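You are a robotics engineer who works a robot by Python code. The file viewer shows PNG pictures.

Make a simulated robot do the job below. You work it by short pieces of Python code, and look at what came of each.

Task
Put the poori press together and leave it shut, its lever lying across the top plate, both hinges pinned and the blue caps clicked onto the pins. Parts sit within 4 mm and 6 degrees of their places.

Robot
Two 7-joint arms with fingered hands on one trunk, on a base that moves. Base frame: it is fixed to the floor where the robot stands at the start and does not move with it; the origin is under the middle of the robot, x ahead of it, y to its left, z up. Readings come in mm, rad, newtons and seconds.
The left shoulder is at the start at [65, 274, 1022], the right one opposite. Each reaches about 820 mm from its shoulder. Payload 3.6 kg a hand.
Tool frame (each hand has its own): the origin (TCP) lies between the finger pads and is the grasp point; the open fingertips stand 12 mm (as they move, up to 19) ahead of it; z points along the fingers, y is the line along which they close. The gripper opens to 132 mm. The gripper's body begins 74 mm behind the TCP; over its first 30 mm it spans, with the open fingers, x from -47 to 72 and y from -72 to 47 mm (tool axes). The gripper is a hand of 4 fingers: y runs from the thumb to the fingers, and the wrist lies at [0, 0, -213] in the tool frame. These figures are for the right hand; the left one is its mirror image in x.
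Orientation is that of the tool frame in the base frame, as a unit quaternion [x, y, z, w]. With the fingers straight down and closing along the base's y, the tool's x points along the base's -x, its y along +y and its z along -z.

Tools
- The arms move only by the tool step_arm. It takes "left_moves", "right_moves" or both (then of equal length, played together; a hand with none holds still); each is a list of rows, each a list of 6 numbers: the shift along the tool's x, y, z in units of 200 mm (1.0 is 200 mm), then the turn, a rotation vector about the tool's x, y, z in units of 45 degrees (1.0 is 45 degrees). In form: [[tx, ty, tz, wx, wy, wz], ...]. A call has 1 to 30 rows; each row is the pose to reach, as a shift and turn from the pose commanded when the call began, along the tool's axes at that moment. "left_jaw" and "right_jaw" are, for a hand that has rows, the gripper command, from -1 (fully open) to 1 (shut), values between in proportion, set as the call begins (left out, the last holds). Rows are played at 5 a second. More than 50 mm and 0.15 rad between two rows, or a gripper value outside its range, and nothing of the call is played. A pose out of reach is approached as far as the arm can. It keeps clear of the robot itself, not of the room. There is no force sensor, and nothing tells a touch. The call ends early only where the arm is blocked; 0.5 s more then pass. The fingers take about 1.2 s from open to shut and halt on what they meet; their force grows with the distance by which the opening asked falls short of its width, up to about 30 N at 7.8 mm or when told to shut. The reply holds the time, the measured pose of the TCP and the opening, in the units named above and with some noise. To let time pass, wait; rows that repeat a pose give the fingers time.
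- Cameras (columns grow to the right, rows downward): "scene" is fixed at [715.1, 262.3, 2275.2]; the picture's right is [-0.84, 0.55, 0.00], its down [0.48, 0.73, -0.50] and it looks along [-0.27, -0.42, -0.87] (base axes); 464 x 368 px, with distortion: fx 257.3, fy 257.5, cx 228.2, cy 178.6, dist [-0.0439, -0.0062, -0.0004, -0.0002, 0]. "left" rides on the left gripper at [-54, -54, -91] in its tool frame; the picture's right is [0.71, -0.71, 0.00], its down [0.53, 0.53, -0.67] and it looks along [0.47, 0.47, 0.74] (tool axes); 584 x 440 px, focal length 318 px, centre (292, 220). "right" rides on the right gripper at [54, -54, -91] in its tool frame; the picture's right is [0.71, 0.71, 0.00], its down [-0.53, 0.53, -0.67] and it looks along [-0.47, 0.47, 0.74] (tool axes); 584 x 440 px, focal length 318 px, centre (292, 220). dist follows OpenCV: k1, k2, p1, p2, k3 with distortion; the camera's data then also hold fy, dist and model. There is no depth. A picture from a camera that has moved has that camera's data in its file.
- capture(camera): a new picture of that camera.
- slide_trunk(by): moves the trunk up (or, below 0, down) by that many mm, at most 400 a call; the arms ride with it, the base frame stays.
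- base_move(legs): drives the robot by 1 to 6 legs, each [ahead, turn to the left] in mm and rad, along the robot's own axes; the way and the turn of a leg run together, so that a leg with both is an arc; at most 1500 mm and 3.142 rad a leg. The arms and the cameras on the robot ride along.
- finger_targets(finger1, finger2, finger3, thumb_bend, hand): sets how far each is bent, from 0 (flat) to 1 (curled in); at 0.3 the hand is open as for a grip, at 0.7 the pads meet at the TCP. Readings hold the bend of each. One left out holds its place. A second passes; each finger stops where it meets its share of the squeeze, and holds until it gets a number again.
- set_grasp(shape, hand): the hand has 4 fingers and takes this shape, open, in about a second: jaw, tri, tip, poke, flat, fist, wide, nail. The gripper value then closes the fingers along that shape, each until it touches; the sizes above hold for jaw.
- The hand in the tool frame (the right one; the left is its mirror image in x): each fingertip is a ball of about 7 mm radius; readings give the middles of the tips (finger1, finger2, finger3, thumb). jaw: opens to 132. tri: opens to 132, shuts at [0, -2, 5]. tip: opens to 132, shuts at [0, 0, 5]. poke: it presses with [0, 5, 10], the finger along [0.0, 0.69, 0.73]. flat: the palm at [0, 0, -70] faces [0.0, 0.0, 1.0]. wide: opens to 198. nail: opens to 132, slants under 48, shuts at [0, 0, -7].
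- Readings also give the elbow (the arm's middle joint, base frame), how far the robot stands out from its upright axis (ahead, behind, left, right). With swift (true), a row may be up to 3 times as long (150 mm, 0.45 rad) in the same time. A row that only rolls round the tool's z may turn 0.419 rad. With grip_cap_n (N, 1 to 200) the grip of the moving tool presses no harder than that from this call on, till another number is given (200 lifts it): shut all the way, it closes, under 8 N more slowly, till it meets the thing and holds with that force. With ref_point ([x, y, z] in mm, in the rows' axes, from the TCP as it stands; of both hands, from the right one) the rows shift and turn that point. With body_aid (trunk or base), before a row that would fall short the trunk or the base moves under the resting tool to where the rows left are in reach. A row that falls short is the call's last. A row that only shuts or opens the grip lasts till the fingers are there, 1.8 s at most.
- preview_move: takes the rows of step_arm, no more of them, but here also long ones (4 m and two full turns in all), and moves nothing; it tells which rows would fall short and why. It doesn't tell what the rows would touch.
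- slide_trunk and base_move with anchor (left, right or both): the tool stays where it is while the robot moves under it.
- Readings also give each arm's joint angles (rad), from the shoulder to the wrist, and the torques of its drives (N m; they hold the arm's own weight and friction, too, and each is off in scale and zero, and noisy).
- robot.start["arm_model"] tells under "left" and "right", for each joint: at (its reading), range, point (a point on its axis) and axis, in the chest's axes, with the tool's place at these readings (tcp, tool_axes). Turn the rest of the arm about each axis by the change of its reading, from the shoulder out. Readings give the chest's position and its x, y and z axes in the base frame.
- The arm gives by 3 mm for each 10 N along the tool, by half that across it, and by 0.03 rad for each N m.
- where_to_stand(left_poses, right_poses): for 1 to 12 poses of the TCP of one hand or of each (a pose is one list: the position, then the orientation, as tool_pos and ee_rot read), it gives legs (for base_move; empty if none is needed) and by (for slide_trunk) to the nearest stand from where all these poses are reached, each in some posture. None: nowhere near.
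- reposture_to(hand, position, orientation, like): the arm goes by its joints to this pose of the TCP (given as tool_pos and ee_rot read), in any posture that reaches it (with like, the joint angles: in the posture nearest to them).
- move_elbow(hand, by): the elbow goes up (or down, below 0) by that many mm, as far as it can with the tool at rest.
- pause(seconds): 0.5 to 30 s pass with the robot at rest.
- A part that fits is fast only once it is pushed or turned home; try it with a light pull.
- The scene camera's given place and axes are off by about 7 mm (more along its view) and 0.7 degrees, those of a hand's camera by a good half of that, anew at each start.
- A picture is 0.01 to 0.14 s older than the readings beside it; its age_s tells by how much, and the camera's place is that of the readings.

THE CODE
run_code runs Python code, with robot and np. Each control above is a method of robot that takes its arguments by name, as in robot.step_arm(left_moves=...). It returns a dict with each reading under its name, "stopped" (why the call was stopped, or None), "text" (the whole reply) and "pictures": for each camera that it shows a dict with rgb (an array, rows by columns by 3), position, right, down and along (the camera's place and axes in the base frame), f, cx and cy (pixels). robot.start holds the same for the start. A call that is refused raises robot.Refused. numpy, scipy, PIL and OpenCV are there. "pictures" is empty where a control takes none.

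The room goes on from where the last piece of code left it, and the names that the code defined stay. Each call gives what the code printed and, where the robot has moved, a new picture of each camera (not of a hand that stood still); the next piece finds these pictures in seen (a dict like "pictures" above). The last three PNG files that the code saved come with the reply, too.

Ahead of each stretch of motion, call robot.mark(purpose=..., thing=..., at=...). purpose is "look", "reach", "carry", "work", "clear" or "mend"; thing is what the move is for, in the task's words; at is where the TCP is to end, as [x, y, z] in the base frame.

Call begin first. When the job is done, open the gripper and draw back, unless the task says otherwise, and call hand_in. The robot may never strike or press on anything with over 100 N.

Request:
begin()

```text
The code runs in /workdir/runs/start0.
time: 0.0
left_tool_pos: [478.2, 105.1, 1075.2]
left_ee_rot: [0.0, 1.0, 0.001, -0.001]
left_grip_width: 131.7
left_shape: jaw
left_bend: [0.3, 0.3, 0.3, 0.3]
left_fingertips: [[-72.8, -0.1, 4.9], [-0.8, 73.2, 4.8], [72.7, 0.3, 3.8], [0.0, -72.9, 5.2]]
left_joint angles: [2.032, 0.7, -1.056, 1.26, -1.243, 2.011, -0.436]
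left_joint torques: [14.14, 2.45, 5.0, -1.63, -0.06, -0.14, -0.36]
left_elbow: [347.0, 326.1, 1157.0]
right_tool_pos: [444.1, -261.0, 1123.0]
right_ee_rot: [0.0, 1.0, 0.0, -0.001]
right_grip_width: 131.7
right_shape: jaw
right_bend: [0.3, 0.3, 0.3, 0.3]
right_fingertips: [[72.7, -0.8, 4.4], [-0.8, 71.7, 5.0], [-72.3, -0.1, 4.8], [0.1, -72.5, 4.7]]
right_joint angles: [2.213, 1.159, -1.342, 1.424, -1.018, 2.011, 2.445]
right_joint torques: [10.42, 1.37, 4.96, -2.34, -0.29, 0.17, -0.17]
right_elbow: [262.2, -438.8, 1201.1]
trunk travel left (down, up): [-275.0, 401.0]
robot x, y, heading: [1.2, 1.2, -0.003]
stands out: [558.0, 250.0, 397.0, 508.0]
chest position: [24.3, 0.2, 998.4]
chest axes: [[0.9932, 0.0, -0.1161], [0.0, 1.0, 0.0], [0.1161, 0.0, 0.9932]]
at 0 s; pictures: scene, right, left
```

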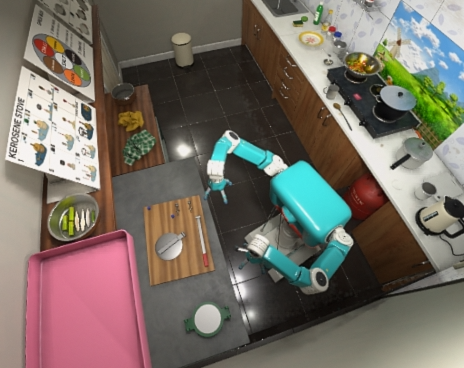

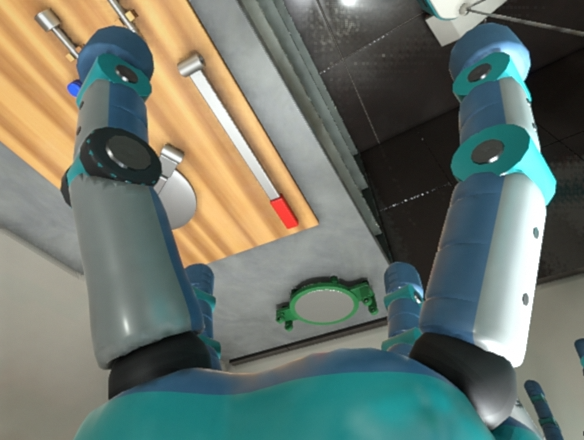

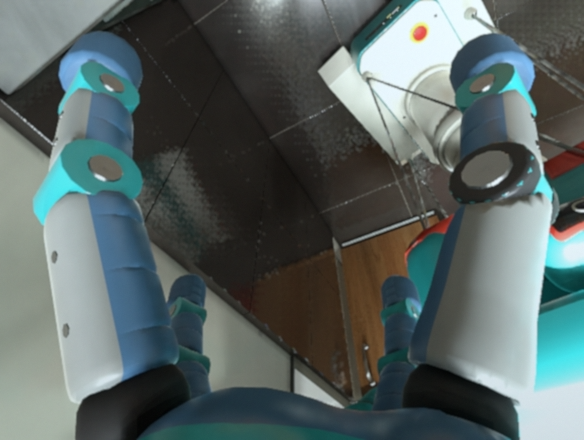

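```python
import numpy as np, cv2
from PIL import Image
s=robot.start
print(s.keys())
for k,p in s['pictures'].items():
    print(k,{a:(b if a!='rgb' else b.shape) for a,b in p.items()})
print(s['arm_model'])
print(s['text'])
def up(img,box,k,name):
    x0,y0,x1,y1=box
    im=cv2.resize(np.ascontiguousarray(img[y0:y1,x0:x1]),None,fx=k,fy=k,interpolation=cv2.INTER_CUBIC)
    Image.fromarray(im).save(name)
up(s['pictures']['scene']['rgb'],(120,170,270,360),6,'a.png')
up(s['pictures']['right']['rgb'],(0,0,400,360),3,'b.png')
```

```text
dict_keys(['stopped', 'text', 'time', 'left_tool_pos', 'left_ee_rot', 'left_grip_width', 'left_shape', 'left_bend', 'left_fingertips', 'left_joint angles', 'left_joint torques', 'left_elbow', 'right_tool_pos', 'right_ee_rot', 'right_grip_width', 'right_shape', 'right_bend', 'right_fingertips', 'right_joint angles', 'right_joint torques', 'right_elbow', 'trunk travel left (down, up)', 'robot x, y, heading', 'stands out', 'chest position', 'chest axes', 'pictures', 'arm_model'])
scene {'position': array([ 715.1,  262.3, 2275.2]), 'right': array([-0.8368,  0.5475,  0.    ]), 'down': array([ 0.4753,  0.7264, -0.4963]), 'along': array([-0.2718, -0.4153, -0.8681]), 'f': 257.3, 'cx': 228.2, 'cy': 178.6, 'fy': 257.5, 'dist': array([-0.0439, -0.0062, -0.0004, -0.0002,  0.    ]), 'model': 'radial', 'age_s': 0.117, 'rgb': (368, 464, 3)}
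right {'position': array([ 391. , -314.4, 1214.2]), 'right': array([-7.074e-01,  7.068e-01, -2.000e-04]), 'down': array([0.5256, 0.5263, 0.6684]), 'along': array([ 0.4726,  0.4727, -0.7437]), 'f': 318.3, 'cx': 292.0, 'cy': 220.0, 'age_s': 0.084, 'rgb': (440, 584, 3)}
left {'position': array([ 532. ,   50.5, 1165.2]), 'right': array([-7.068e-01, -7.075e-01,  6.000e-04]), 'down': array([-0.5244,  0.5244,  0.6708]), 'along': array([-0.4749,  0.4738, -0.7416]), 'f': 318.3, 'cx': 292.0, 'cy': 220.0, 'age_s': 0.09, 'rgb': (440, 584, 3)}
{'left': {'at': [2.03139, 0.69935, -1.0554, 1.261, -1.24233, 2.01079, -0.4372], 'range': [[-1.15192, 2.96706], [-0.40143, 2.56563], [-2.56563, 2.56563], [0.03491, 2.51327], [-2.86234, 2.86234], [-2.00713, 2.00713], [-3.00197, 3.00197]], 'point': [[18.8, 214.6, 1.4], [36.8, 274.0, 29.2], [114.0, 297.5, 76.6], [296.5, 324.7, 196.9], [349.2, 264.5, 251.2], [414.1, 104.0, 342.7], [420.4, 104.0, 288.1]], 'axis': [[0.0003, -0.9553, -0.2955], [-0.4454, -0.2647, 0.8553], [-0.8248, -0.2504, -0.507], [0.5592, -0.2287, -0.7968], [-0.3311, 0.8196, -0.4676], [0.8998, 0.4235, 0.1052], [-0.1161, 0.0001, 0.9932]], 'slides': [False, False, False, False, False, False, False], 'tcp': [438.8, 104.0, 131.3], 'tool_axes': [[-0.9932, -0.0001, -0.1161], [0.0, 1.0, -0.0001], [0.1161, -0.0001, -0.9932]]}, 'right': {'at': [2.2129, 1.15942, -1.34286, 1.42367, -1.01683, 2.01114, 2.44521], 'range': [[-1.15192, 2.96706], [-0.40143, 2.56563], [-2.56563, 2.56563], [0.03491, 2.51327], [-2.86234, 2.86234], [-2.00713, 2.00713], [-3.00197, 3.00197]], 'point': [[18.8, -214.6, 1.4], [34.9, -273.1, 32.1], [83.7, -330.0, 88.1], [211.1, -439.7, 230.6], [272.8, -396.7, 291.3], [375.9, -260.8, 387.4], [382.3, -260.8, 332.8]], 'axis': [[-0.0003, -0.9553, 0.2955], [0.5996, -0.2367, -0.7645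], [0.5223, -0.6081, 0.5979], [-0.7211, 0.0593, 0.6902], [0.5268, 0.694, 0.4908], [-0.762, 0.6414, -0.0891], [0.1162, 0.0001, -0.9932]], 'slides': [False, False, False, False, False, False, False], 'tcp': [400.7, -260.8, 176.0], 'tool_axes': [[-0.9932, 0.0, -0.1162], [0.0, 1.0, 0.0001], [0.1162, 0.0001, -0.9932]]}}
time: 0.0
left_tool_pos: [478.2, 105.1, 1075.2]
left_ee_rot: [0.0, 1.0, 0.001, -0.001]
left_grip_width: 131.7
left_shape: jaw
left_bend: [0.3, 0.3, 0.3, 0.3]
left_fingertips: [[-72.8, -0.1, 4.9], [-0.8, 73.2, 4.8], [72.7, 0.3, 3.8], [0.0, -72.9, 5.2]]
left_joint angles: [2.032, 0.7, -1.056, 1.26, -1.243, 2.011, -0.436]
left_joint torques: [14.14, 2.45, 5.0, -1.63, -0.06, -0.14, -0.36]
left_elbow: [347.0, 326.1, 1157.0]
right_tool_pos: [444.1, -261.0, 1123.0]
right_ee_rot: [0.0, 1.0, 0.0, -0.001]
right_grip_width: 131.7
right_shape: jaw
right_bend: [0.3, 0.3, 0.3, 0.3]
right_fingertips: [[72.7, -0.8, 4.4], [-0.8, 71.7, 5.0], [-72.3, -0.1, 4.8], [0.1, -72.5, 4.7]]
right_joint angles: [2.213, 1.159, -1.342, 1.424, -1.018, 2.011, 2.445]
right_joint torques: [10.42, 1.37, 4.96, -2.34, -0.29, 0.17, -0.17]
right_elbow: [262.2, -438.8, 1201.1]
trunk travel left (down, up): [-275.0, 401.0]
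robot x, y, heading: [1.2, 1.2, -0.003]
stands out: [558.0, 250.0, 397.0, 508.0]
chest position: [24.3, 0.2, 998.4]
chest axes: [[0.9932, 0.0, -0.1161], [0.0, 1.0, 0.0], [0.1161, 0.0, 0.9932]]
at 0 s; pictures: a.png, b.png
```

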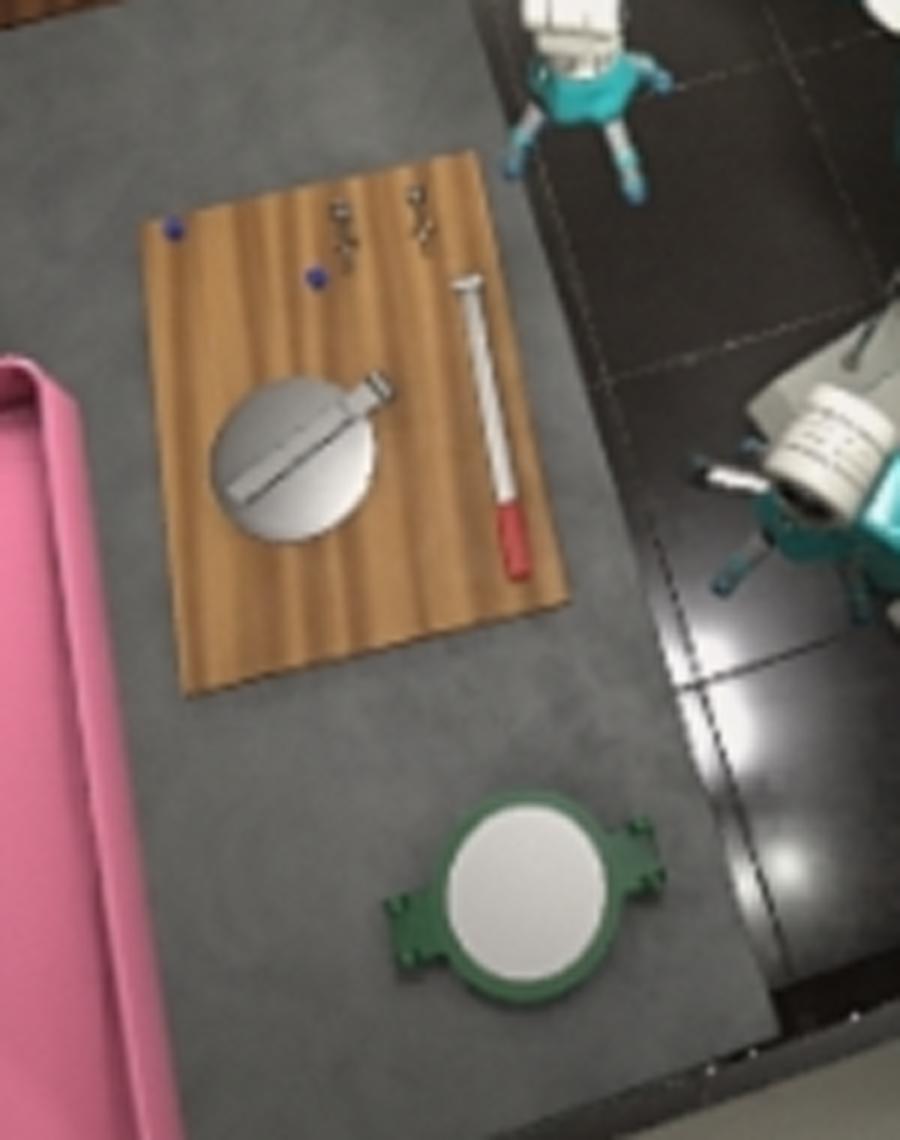

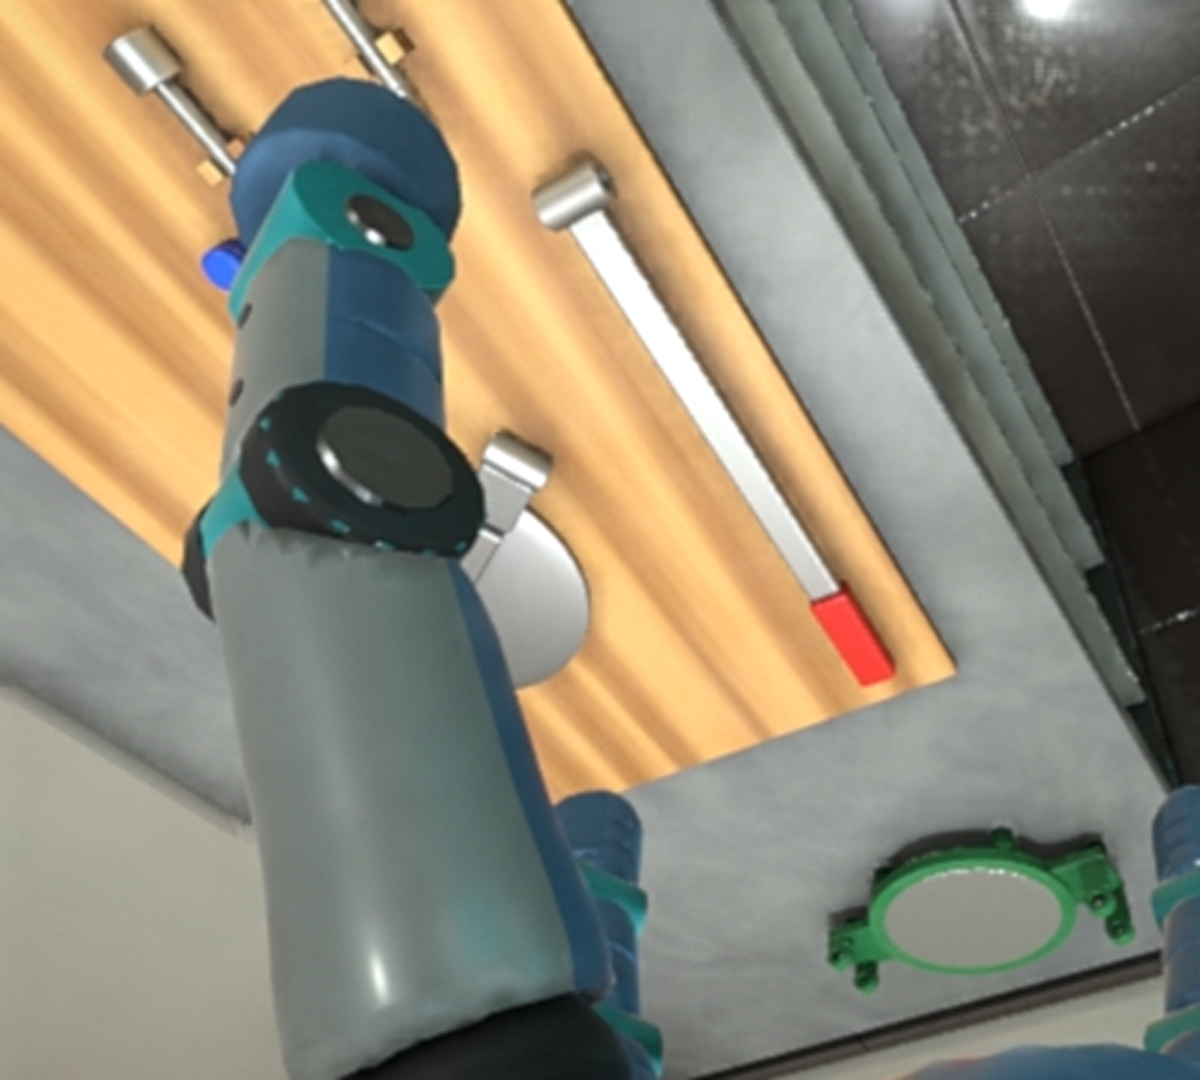

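```python
from scipy.spatial.transform import Rotation as R
np.set_printoptions(precision=1,suppress=True,linewidth=160)
def ray(c,u,v):
    if 'dist' in c:
        K=np.array([[c['f'],0,c['cx']],[0,c.get('fy',c['f']),c['cy']],[0,0,1]])
        x,y=cv2.undistortPoints(np.array([[[u,v]]],float),K,np.array(c['dist']))[0,0]
    else:
        x=(u-c['cx'])/c['f'];y=(v-c['cy'])/c['f']
    d=x*np.array(c['right'])+y*np.array(c['down'])+np.array(c['along'])
    return np.array(c['position'],float),d/np.linalg.norm(d)
def onz(c,u,v,z):
    o,d=ray(c,u,v);return o+d*(z-o[2])/d[2]
def proj(c,P):
    P=np.atleast_2d(np.array(P,float))-c['position']
    x=P@c['right']/(P@c['along']);y=P@c['down']/(P@c['along'])
    if 'dist' in c:
        k1,k2,p1,p2,k3=c['dist'];r2=x*x+y*y;f=1+k1*r2+k2*r2*r2
        x,y=x*f+2*p1*x*y+p2*(r2+2*x*x),y*f+p1*(r2+2*y*y)+2*p2*x*y
    return np.stack([c['cx']+c['f']*x,c['cy']+c.get('fy',c['f'])*y],1)
def tri(obs):
    A=np.zeros((3,3));b=np.zeros(3);rs=[]
    for c,u,v in obs:
        o,d=ray(c,u,v);M=np.eye(3)-np.outer(d,d);A+=M;b+=M@o;rs.append((o,M))
    P=np.linalg.solve(A,b)
    return P,np.array([np.linalg.norm(M@(P-o)) for o,M in rs])
def avg(cam,n=8):
    ps=[robot.capture(camera=cam)['pictures'][cam] for i in range(n)]
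    c=dict(ps[-1]);c['rgb']=np.mean([p['rgb'] for p in ps],0).round().astype(np.uint8)
    for k in ('position','right','down','along'): c[k]=np.mean([p[k] for p in ps],0)
    return c
S0=avg('scene');R0=avg('right')
def a2(x,y):return (120+(x+.5)/6-.5,170+(y+.5)/6-.5)
def b2(x,y):return ((x+.5)/3-.5,(y+.5)/3-.5)
for n,a,b in [('board corner',(570,600),(957,670)),('red end',(518,578),(878,680)),('red start',(510,502),(828,595)),('lever knuckle',(467,284),(573,193)),('plate knuckle',(378,385),(518,458)),('base',(527,893),(972,915)),('cap',(316,277),(226,264)),('pinhead',(341,210),(142,62))]:
    print(n,*tri([(S0,*a2(*a)),(R0,*b2(*b))]))
up(S0['rgb'],(170,290,245,350),12,'a.png')
up(R0['rgb'],(265,265,390,340),8,'b.png')
up(S0['rgb'],(135,190,225,290),10,'c.png')
```

```text
board corner [632.6  -3.3 787.3] [0.6 0.6]
red end [662.5 -42.6 803.6] [0.5 0.5]
red start [ 634.2 -107.2  806.2] [1. 1.]
lever knuckle [ 558.2 -318.3  807.3] [0. 0.]
plate knuckle [ 682.3 -272.7  805.4] [2.8 2.8]
base [789.8 185.9 799.1] [1.4 1.4]
cap [ 682.8 -405.8  810.4] [1.3 1.3]
pinhead [ 627.4 -454.1  815.9] [2.1 2.1]
at 0 s; pictures: a.png, b.png, c.png
```

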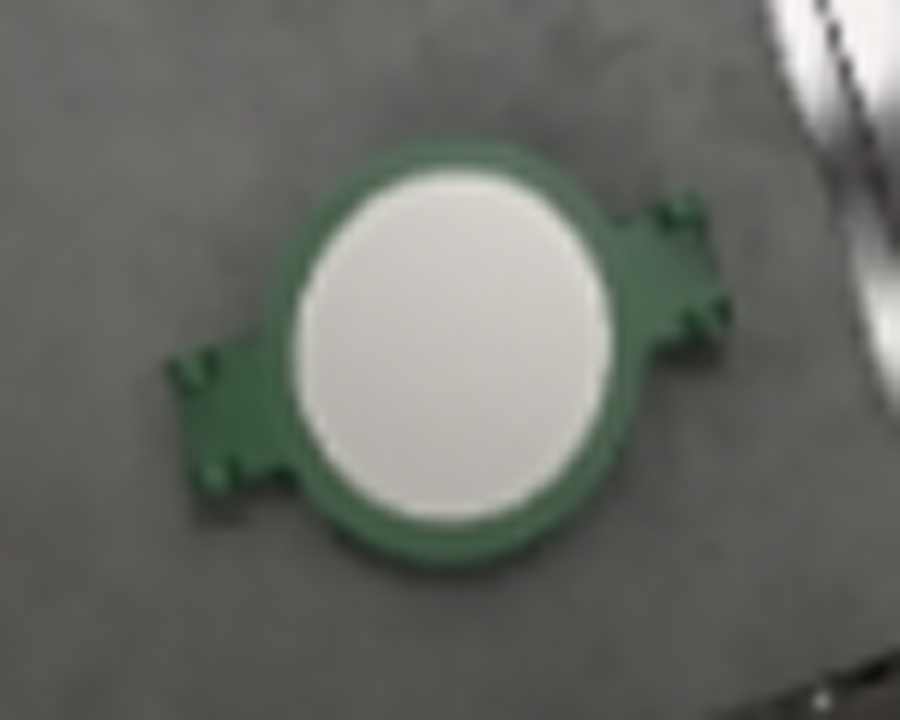

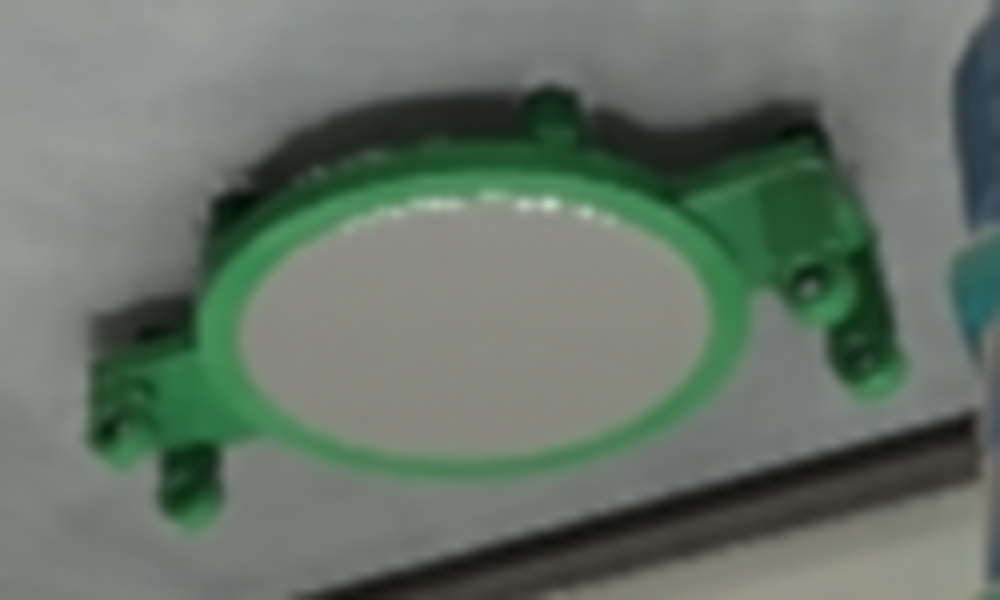

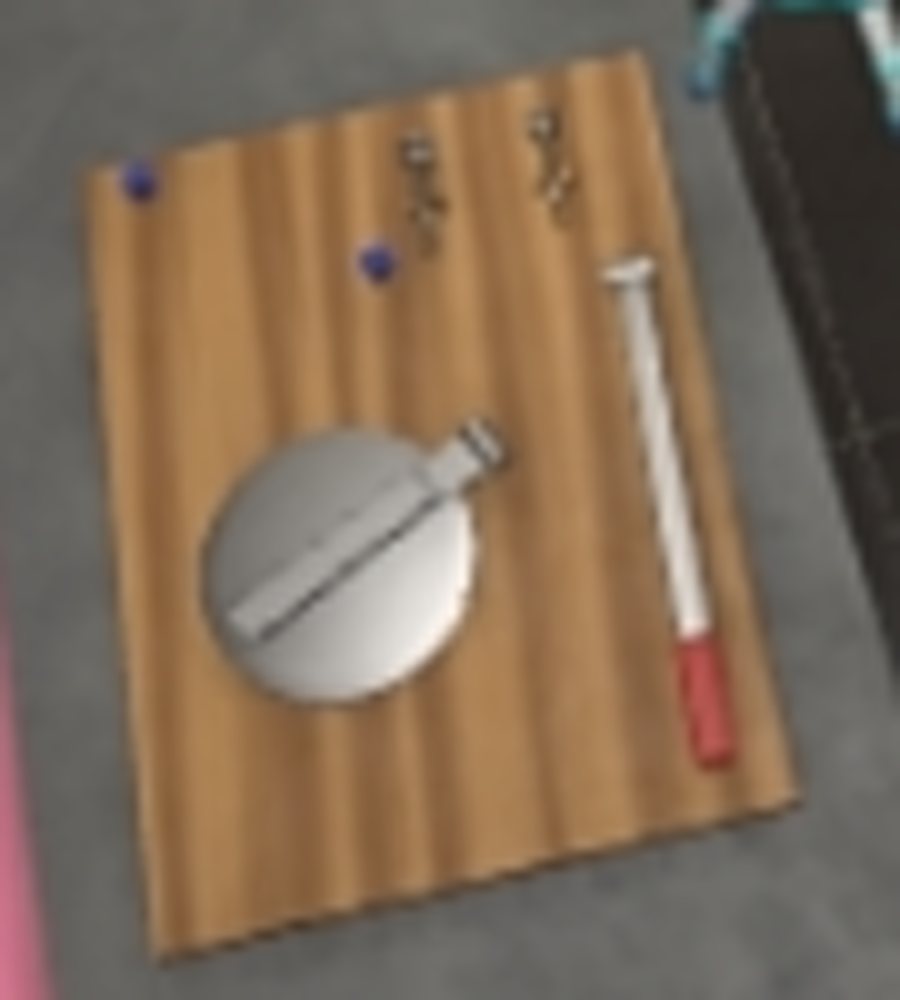

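```python
def ortho(c,x0,x1,y0,y1,z,res,name=None,grid=100):
    # picture: up = +x, left = +y
    xs=np.arange(x1,x0,-res);ys=np.arange(y1,y0,-res)
    X,Y=np.meshgrid(xs,ys,indexing='ij')
    uv=proj(c,np.stack([X.ravel(),Y.ravel(),np.full(X.size,z)],1)).astype(np.float32)
    im=cv2.remap(c['rgb'],uv[:,0].reshape(X.shape),uv[:,1].reshape(X.shape),cv2.INTER_CUBIC)
    if grid:
        ov=im.copy()
        for x in np.arange(np.ceil(x0/grid)*grid,x1,grid):
            r=int(round((x1-x)/res));cv2.line(ov,(0,r),(im.shape[1],r),(255,255,0),1);cv2.putText(im,str(int(x)),(2,r-2),0,.4,(255,255,255),1);cv2.putText(ov,str(int(x)),(2,r-2),0,.4,(255,255,255),1)
        for y in np.arange(np.ceil(y0/grid)*grid,y1,grid):
            r=int(round((y1-y)/res));cv2.line(ov,(r,0),(r,im.shape[0]),(255,255,0),1);cv2.putText(im,str(int(y)),(r+2,12),0,.4,(255,255,255),1);cv2.putText(ov,str(int(y)),(r+2,12),0,.4,(255,255,255),1)
        im=cv2.addWeighted(im,.7,ov,.3,0)
    if name: Image.fromarray(im).save(name)
    return im
ortho(S0,-700,1500,-1100,900,780,2,'a.png',200)
ortho(S0,400,1100,-650,450,800,1,'b.png',50)
ortho(R0,400,1100,-650,450,800,1,'c.png',50)
```

```text
at 0 s; pictures: a.png, b.png, c.png
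```

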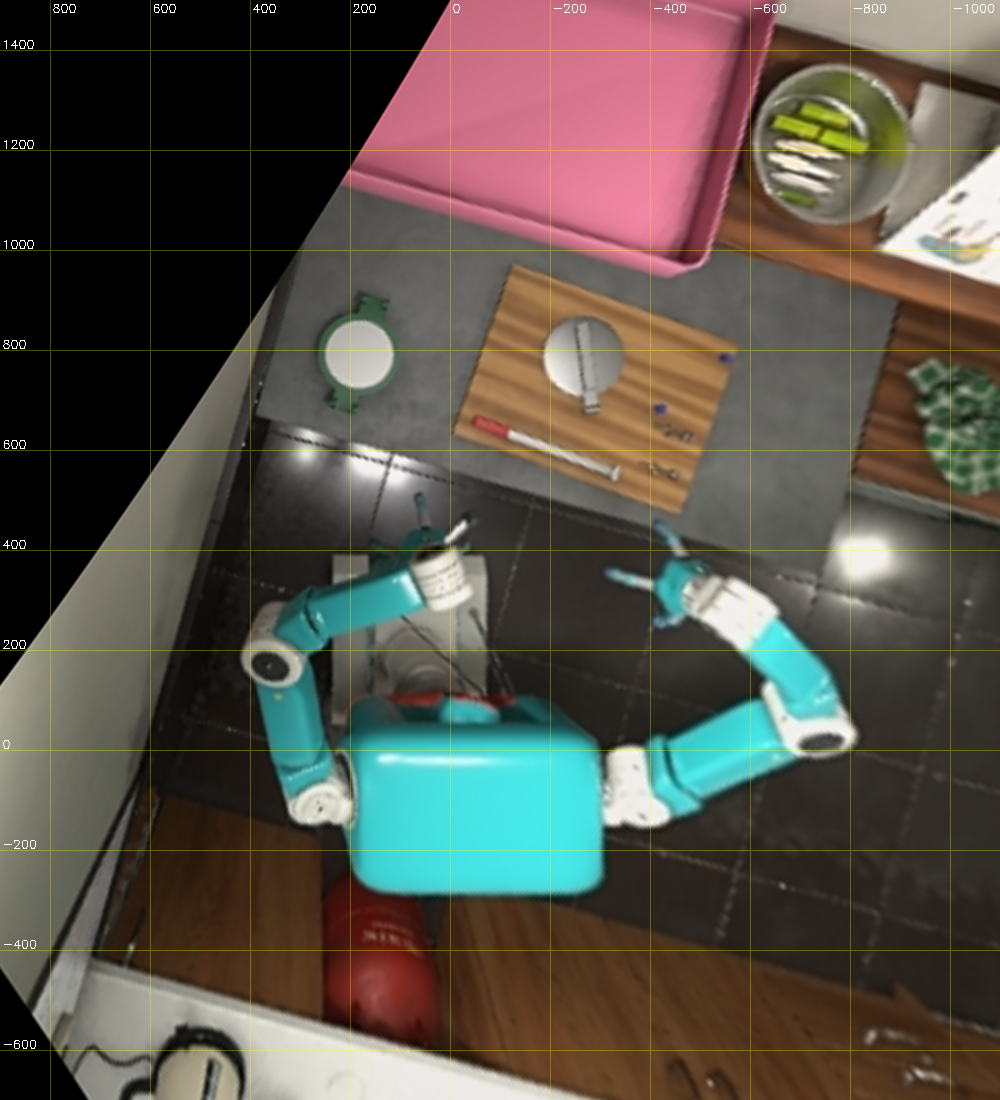

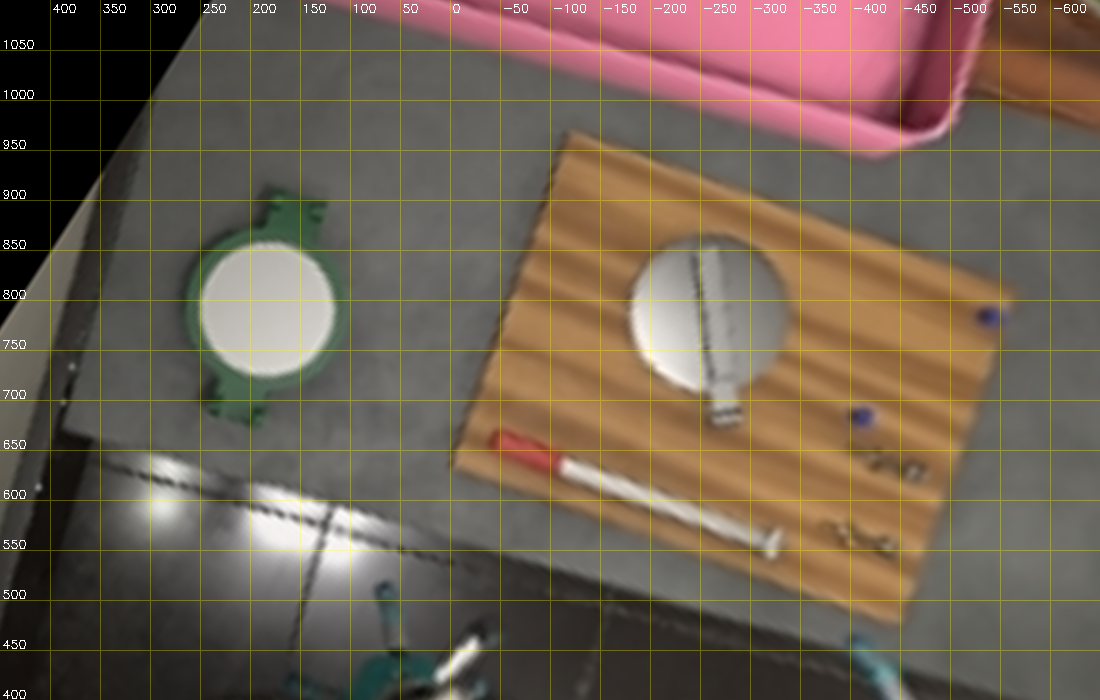

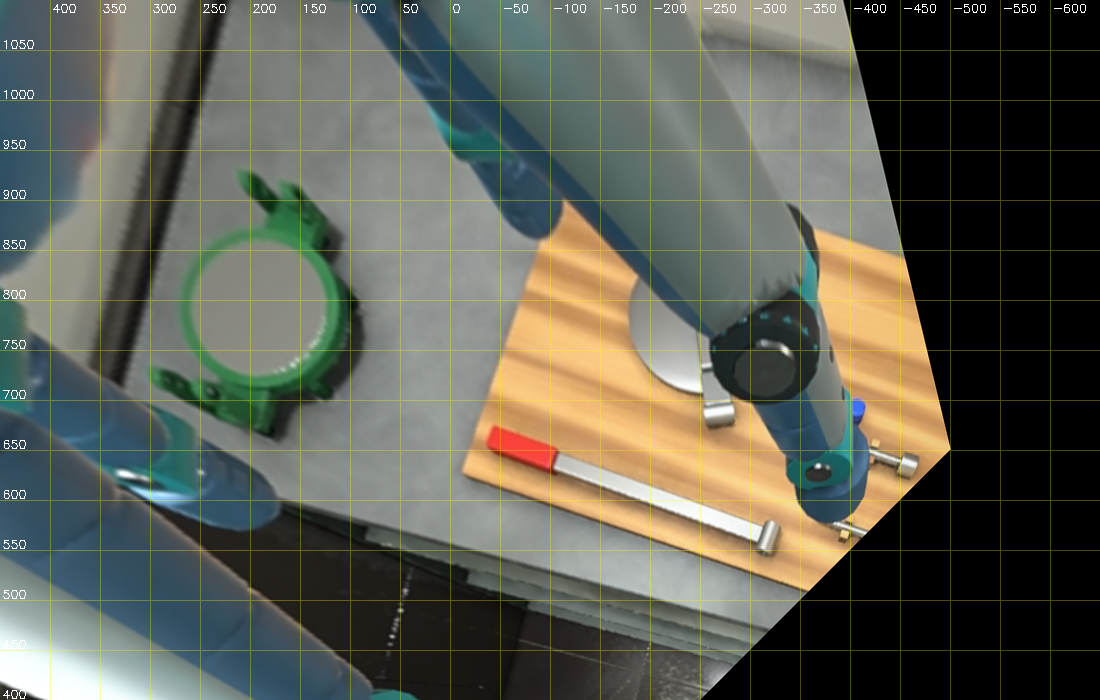

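```python
L0=avg('left')
ortho(S0,-700,1000,-900,1000,0,2,'a.png',100)
ortho(L0,-700,1000,-900,1000,0,2,'b.png',100)
up(S0['rgb'],(190,110,400,368),4,'c.png')
```

```text
at 0 s; pictures: a.png, b.png, c.png
```

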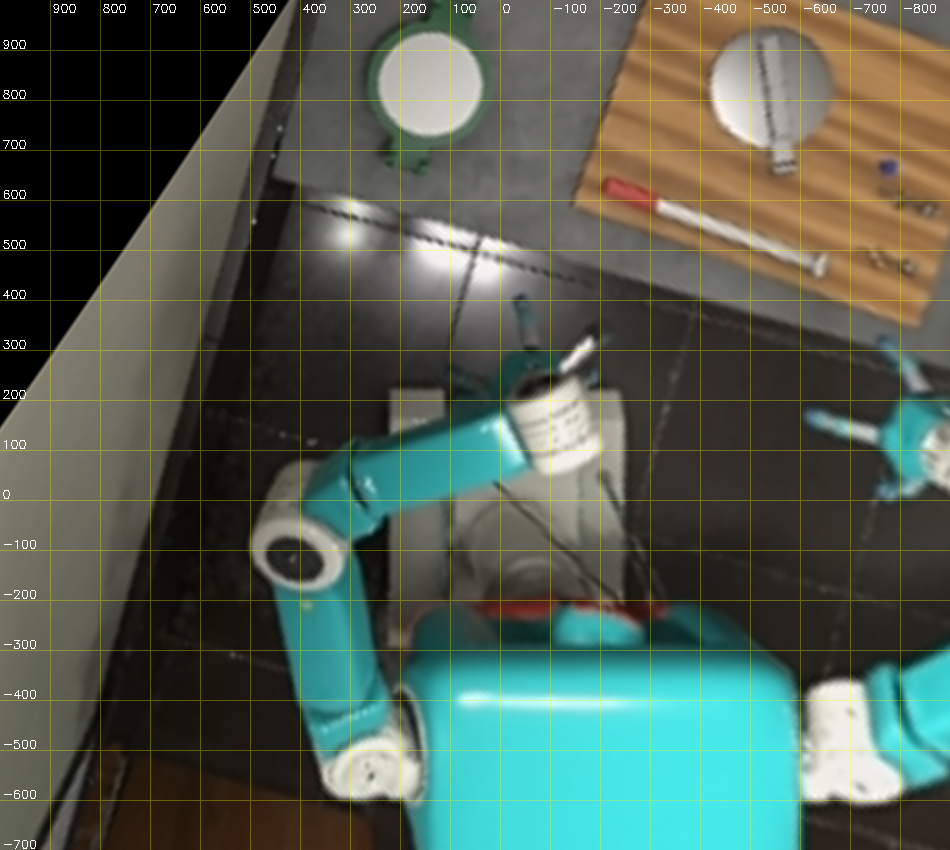

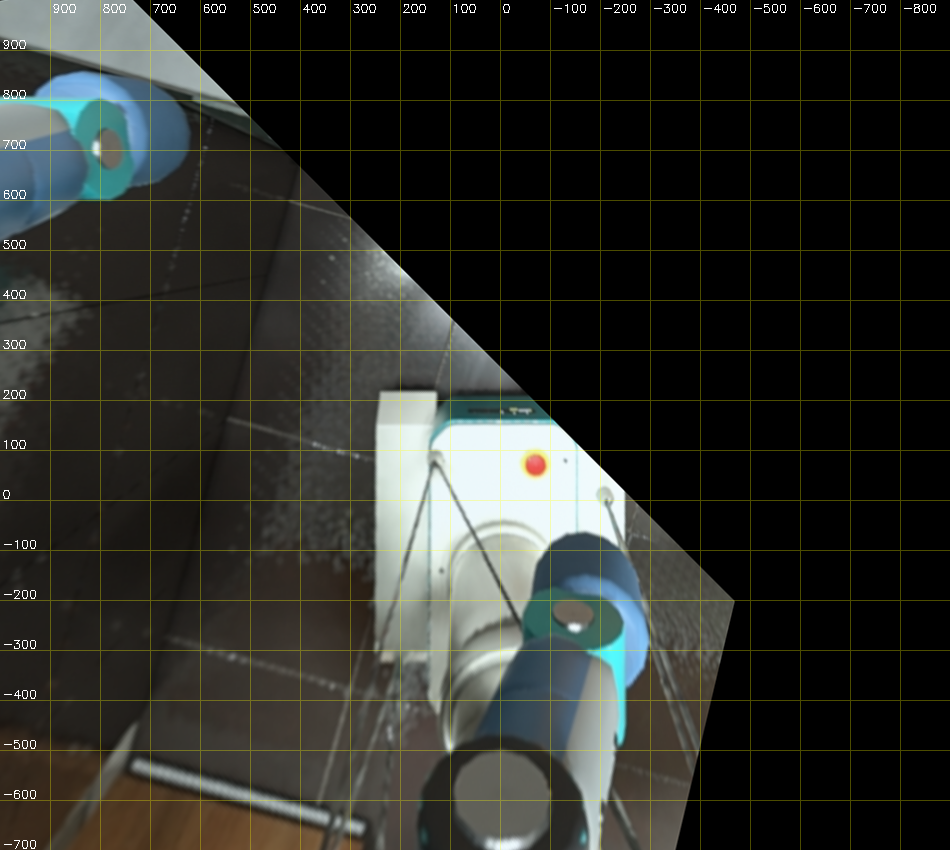

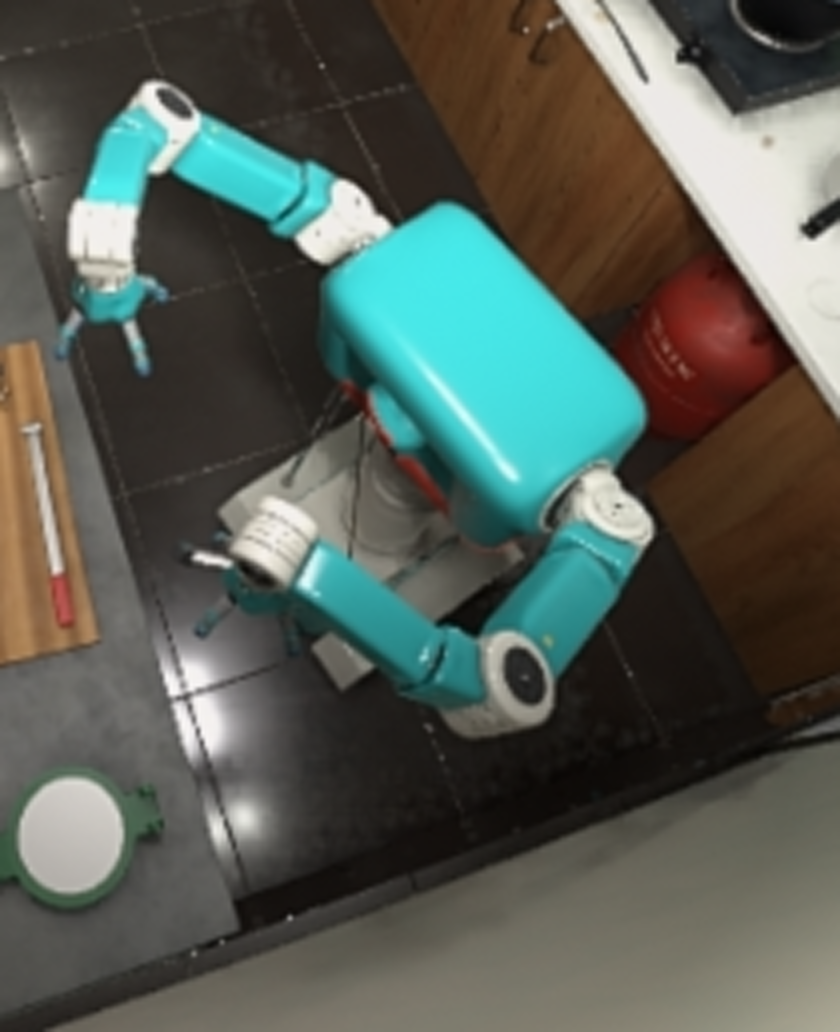

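```python
up(S0['rgb'],(150,260,464,368),4,'a.png')
up(np.clip(L0['rgb']*1.8,0,255).astype(np.uint8),(0,0,584,440),2,'b.png')
up(np.clip(R0['rgb']*1.4,0,255).astype(np.uint8),(200,0,584,400),3,'c.png')
```

```text
at 0 s; pictures: a.png, b.png, c.png
```

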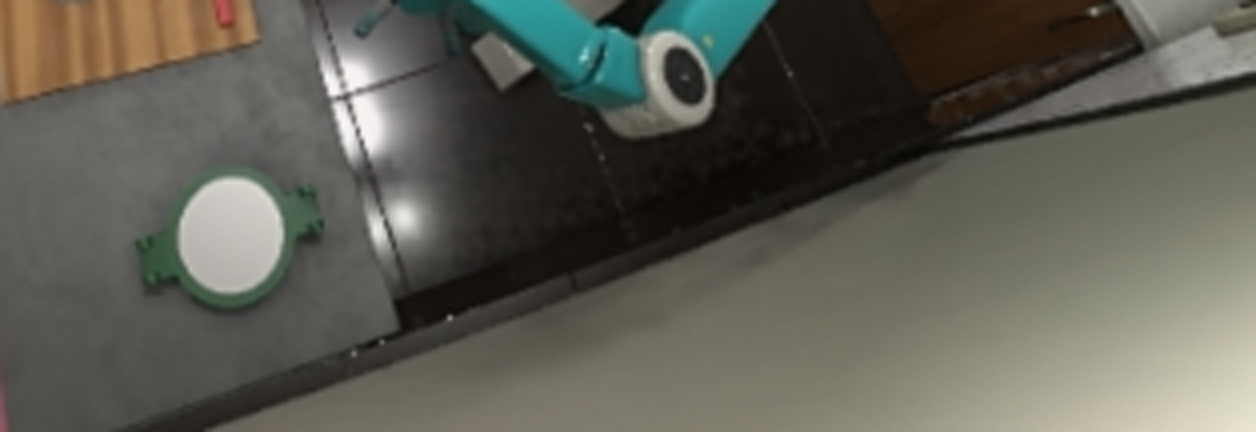

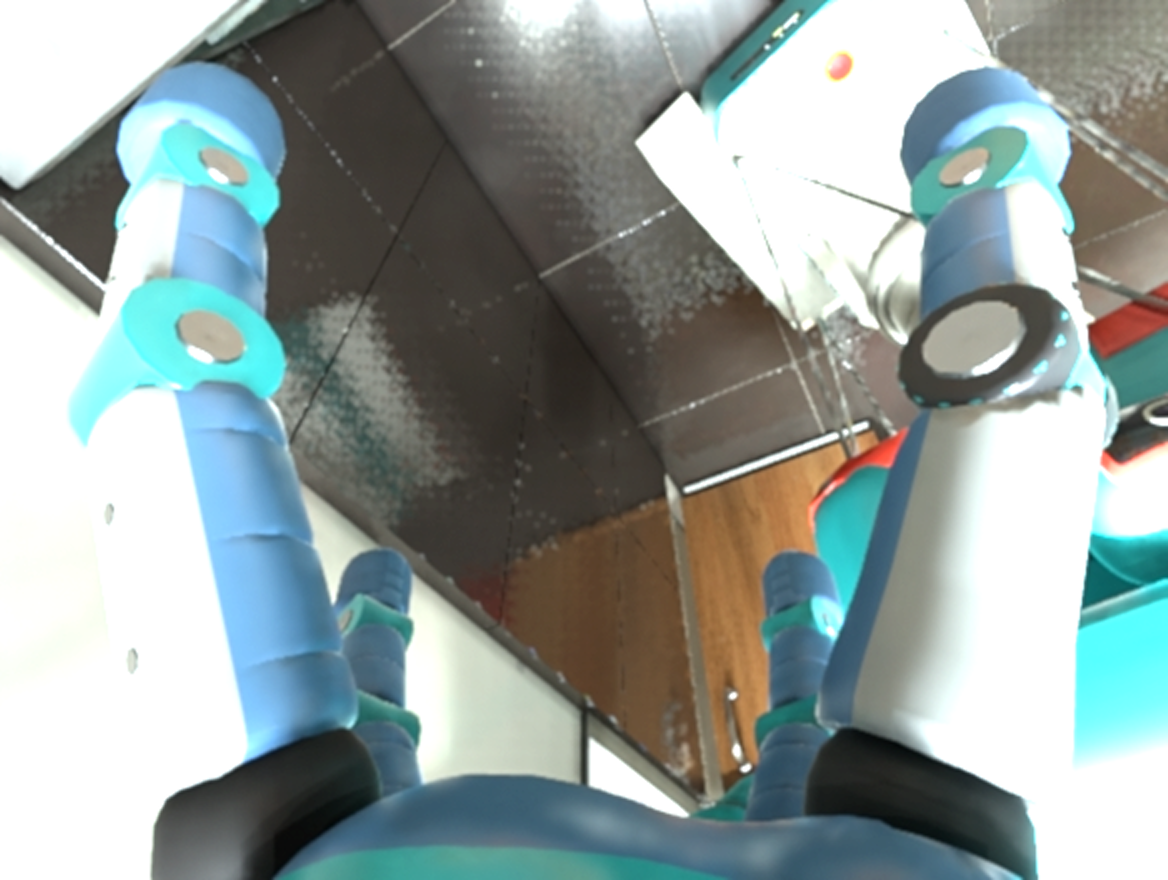

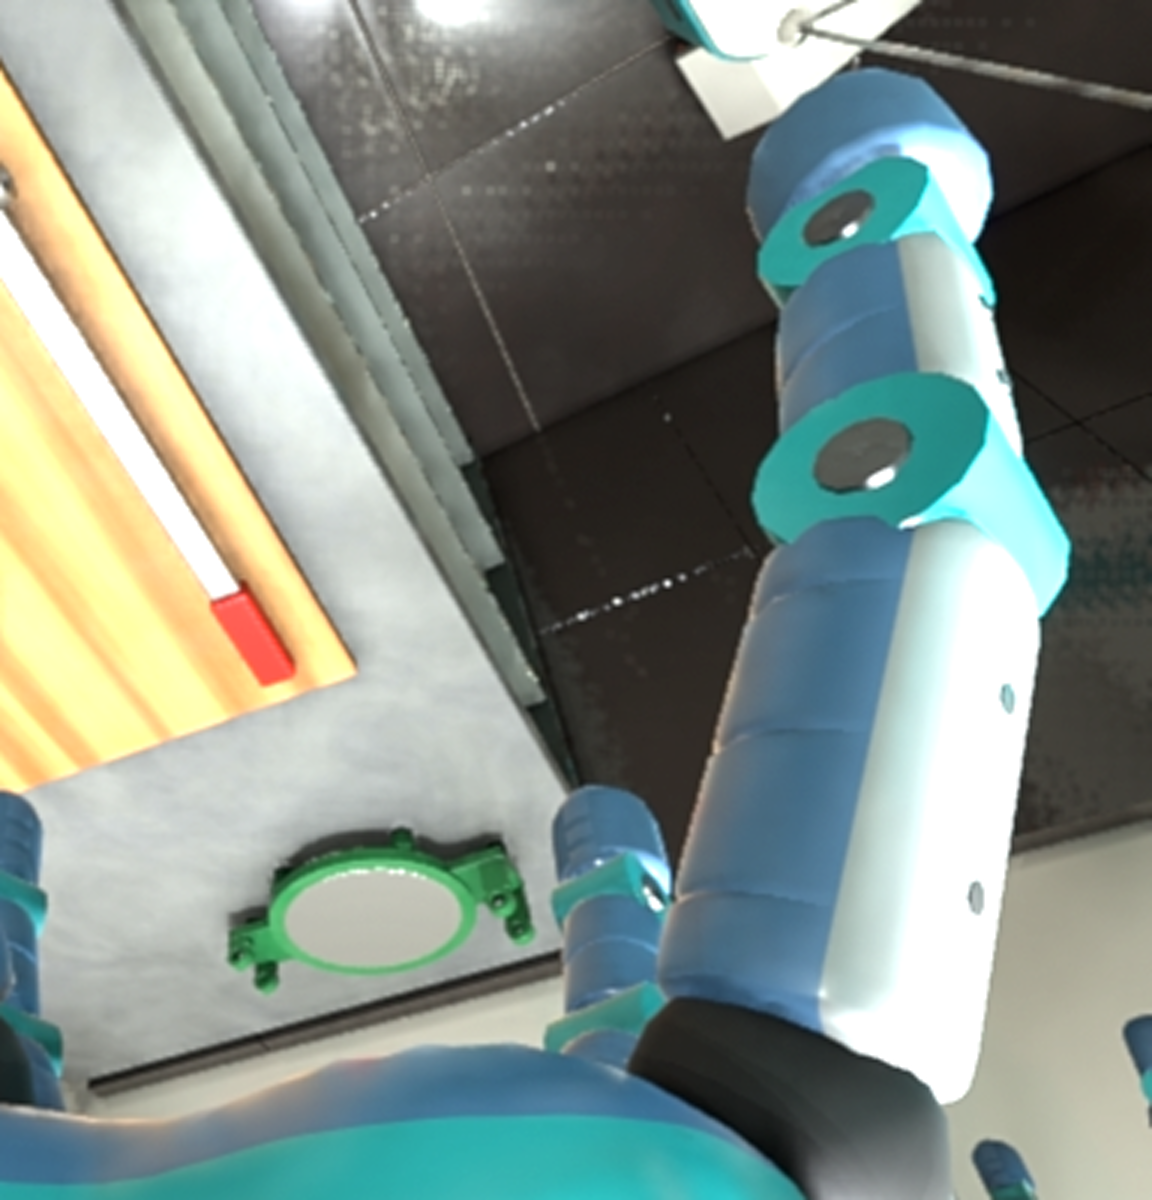

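```python
th=np.radians(-16.0)
U=np.array([np.cos(th),np.sin(th),0]);V=np.array([-np.sin(th),np.cos(th),0]);Z=np.array([0,0,1.])
def uv(P):P=np.array(P,float);return np.stack([P@U,P@V,P@Z],-1)
def W(u,v,z):return u*U+v*V+z*Z
def plane(c,p1,p2):
    o,d1=ray(c,*p1);_,d2=ray(c,*p2);n=np.cross(d1,d2);n/=np.linalg.norm(n);return n,n@o
def line(pls,us=(300,900)):
    out=[]
    for u in us:
        A=np.array([p[0] for p in pls]+[U]);b=np.array([p[1] for p in pls]+[u])
        out.append(uv(np.linalg.lstsq(A,b,rcond=None)[0]))
    return np.array(out)
sa=lambda x,y:(150+x/4,260+y/4);lb=lambda x,y:(x/2,y/2);rc=lambda x,y:(200+x/3,y/3)
pS=plane(S0,sa(205,431),sa(925,153));pL=plane(L0,lb(0,235),lb(583,710));pR=plane(R0,rc(110,1092),rc(1150,820))
print('dado back top',line([pS,pR]),line([pS,pL]),line([pL,pR]))
pS2=plane(S0,sa(130,428),sa(880,158));pL2=plane(L0,lb(0,197),lb(590,700))
print('dado front top',line([pS2,pL2]))
print('floor/wall',uv(onz(L0,*lb(390,50),0)),uv(onz(L0,*lb(640,428),0)),uv(onz(R0,*rc(485,458),0)),uv(onz(R0,*rc(770,322),0)),uv(onz(S0,*sa(410,293),0)))
print('counter corner',tri([(S0,*sa(399,330)),(L0,*lb(17,188))]),uv(tri([(S0,*sa(399,330)),(L0,*lb(17,188))])[0]))
for z in (775,785):print('edge',uv(onz(R0,*rc(108,0),z)),uv(onz(R0,*rc(568,790),z)),uv(onz(R0,*rc(95,1082),z)),uv(onz(R0,*rc(560,952),z)))
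print('cab bottom',uv(onz(R0,*rc(250,0),0)),uv(onz(R0,*rc(472,460),0)),uv(onz(R0,*rc(485,458),0)))
print('base corner',tri([(S0,*sa(503,91)),(L0,*lb(637,143)),(R0,*rc(726,140))]))
```

```text
dado back top [[300.  593.  776.7]
 [900.  595.8 775.4]] [[300.  591.8 788.5]
 [900.  594.5 788.5]] [[300.  620.2 761.5]
 [900.  626.2 758.5]]
dado front top [[300.  570.9 786.1]
 [900.  564.8 792.7]]
floor/wall [454.9 570.1   0. ] [-456.5  567.2    0. ] [539.8 564.2   0. ] [145.4 554.7   0. ] [456.4 569.2   0. ]
counter corner (array([671.2, 392.9, 779.8]), array([0.7, 0.7])) [536.9 562.7 779.8]
edge [ 545.9 -176.4  775. ] [533.5 358.2 775. ] [1098.4  570.2  775. ] [604.2 561.  775. ]
edge [ 544.  -176.8  785. ] [531.9 345.6 785. ] [1083.9  552.8  785. ] [600.9 543.8 785. ]
cab bottom [562.1 -71.9   0. ] [557.3 558.2   0. ] [539.8 564.2   0. ]
base corner (array([233.3, 227.6,  62.3]), array([1.6, 3.6, 5.1]))
at 0 s; pictures: none, as the robot has not moved
```

```python
from scipy.optimize import least_squares
AM=s['arm_model']
def fk_chest(h,q):
    m=AM[h];Rm=np.eye(3);t=np.zeros(3);pts=[]
    for i in range(7):
        p=np.array(m['point'][i]);a=np.array(m['axis'][i]);a=a/np.linalg.norm(a)
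        pts.append(Rm@p+t)
        Ri=R.from_rotvec(a*(q[i]-m['at'][i])).as_matrix()
        t=Rm@(p-Ri@p)+t;Rm=Rm@Ri
    return Rm@np.array(m['tcp'])+t,Rm@np.array(m['tool_axes']).T,np.array(pts)
def chest(r):return np.array(r['chest position']),np.array(r['chest axes']).T
cp,cR=chest(s)
for h in('left','right'):
    p,Rt,pts=fk_chest(h,s[h+'_joint angles']);print(cR@p+cp,s[h+'_tool_pos'],cR@pts[3]+cp,s[h+'_elbow'],cR@pts[5]+cp)
    print(np.array(AM[h]['tool_axes']))
```

```text
[ 475.7  104.6 1078.1] [478.2, 105.1, 1075.2] [ 341.5  325.  1159.7] [347.0, 326.1, 1157.0] [ 475.5  104.6 1291. ]
[[-1.  -0.  -0.1]
 [ 0.   1.  -0. ]
 [ 0.1 -0.  -1. ]]
[ 442.8 -260.4 1126.8] [444.1, -261.0, 1123.0] [ 260.8 -439.4 1203. ] [262.2, -438.8, 1201.1] [ 442.4 -260.3 1339.7]
[[-1.   0.  -0.1]
 [ 0.   1.   0. ]
 [ 0.1  0.  -1. ]]
at 0 s; pictures: none, as the robot has not moved
```

```python
def Rz(a):return R.from_euler('z',a,degrees=True).as_matrix()
DOWN=np.diag([-1.,1,-1])
def ori(yaw,tu=0,tv=0):
    # yaw in the counter frame; tu: fingers lean toward +u, tv: toward +v (deg)
    return R.from_rotvec(np.radians(-tu)*V+np.radians(tv)*U).as_matrix()@Rz(yaw+np.degrees(th))@DOWN
def stance_chest(u,v,hd,dz=0):
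    Rb=Rz(hd+np.degrees(th));c0=np.array([23.1,-1,998.4+dz])
    return W(u,v,0)+Rb@c0,Rb@np.array(s['chest axes']).T
def ik(h,P,Rt,ch,q0,w=0.02):
    cp,cR=ch;Pc=cR.T@(P-cp);Rc=cR.T@Rt;lo,hi=np.array(AM[h]['range']).T
    q0=np.clip(q0,lo+1e-3,hi-1e-3)
    def f(q):
        p,Rr,_=fk_chest(h,q);return np.r_[p-Pc,200*R.from_matrix(Rr@Rc.T).as_rotvec(),w*100*(q-q0)*.1]
    r=least_squares(f,q0,bounds=(lo,hi),max_nfev=60)
    e=np.linalg.norm(r.fun[:6]);return r.x,e,uv(cR@fk_chest(h,r.x)[2][3]+cp)
def wristd(h,P,Rt,ch):
    cp,cR=ch;sh=cR@np.array([37,274 if h=='left' else -274,30])+cp
    return np.linalg.norm(P-213*Rt[:,2]-sh)
for n,P in dict(plate=(787,-258,800),base=(790,186,800),kn=(682,-273,805),lk=(558,-318,807),le=(662,-42,803),cap1=(683,-408,805),cap2=(782,-538,805),h1=(627,-460,805),h2=(555,-433,805)).items():print(n,uv(P))
for st in [(200,120,20),(200,170,25),(200,170,35),(200,120,40),(260,170,5),(200,170,50)]:
    ch=stance_chest(*st)
    print(st,[int(wristd('right',W(*p),ori(0,*t),ch)) for p,t in [((828,-33,815),()),((708,397,830),()),((813,345,820),(25,0)),((813,505,820),(35,15)),((900,-302,800),()),((630,0,800),())]],
      [int(wristd('left',W(*p),ori(0,*t),ch)) for p,t in [((813,450,820),()),((813,450,820),(40,0)),((603,450,840),())]])
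def pose(P,Rt):return list(map(float,P))+list(map(float,R.from_matrix(Rt).as_quat()))
print(robot.where_to_stand(right_poses=[pose(W(828,-33,815),ori(-155)),pose(W(708,397,830),ori(0)),pose(W(900,-302,800),ori(0))])['text'])
print(robot.where_to_stand(right_poses=[pose(W(828,-33,815),ori(-155)),pose(W(708,397,830),ori(0))])['text'])
print(robot.where_to_stand(right_poses=[pose(W(828,-33,815),ori(-155))])['text'])
```

```text
plate [827.6 -31.1 800. ]
base [708.1 396.5 800. ]
kn [730.8 -74.4 805. ]
lk [ 624.  -151.9  807. ]
le [647.9 142.1 803. ]
cap1 [ 769.  -203.9  805. ]
cap2 [ 900.  -301.6  805. ]
h1 [ 729.5 -269.4  805. ]
h2 [ 652.9 -263.2  805. ]
(200, 120, 20) [481, 624, 591, 664, 577, 300] [648, 514, 440]
(200, 170, 25) [454, 560, 529, 598, 582, 261] [671, 535, 461]
(200, 170, 35) [418, 512, 480, 551, 566, 221] [718, 582, 508]
(200, 120, 40) [403, 529, 494, 570, 537, 211] [744, 609, 536]
(260, 170, 5) [485, 613, 581, 651, 589, 299] [513, 378, 305]
(200, 170, 50) [383, 438, 407, 478, 565, 183] [783, 648, 574]
legs: [[0.0, -0.321], [237.2, 0.0], [0.0, 1.368]]
by: 0.0
legs: [[0.0, 0.588], [270.4, 0.0], [0.0, -0.065]]
by: 0.0
legs: [[225.0, 0.0]]
by: -100.0
at 0 s; pictures: scene
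```

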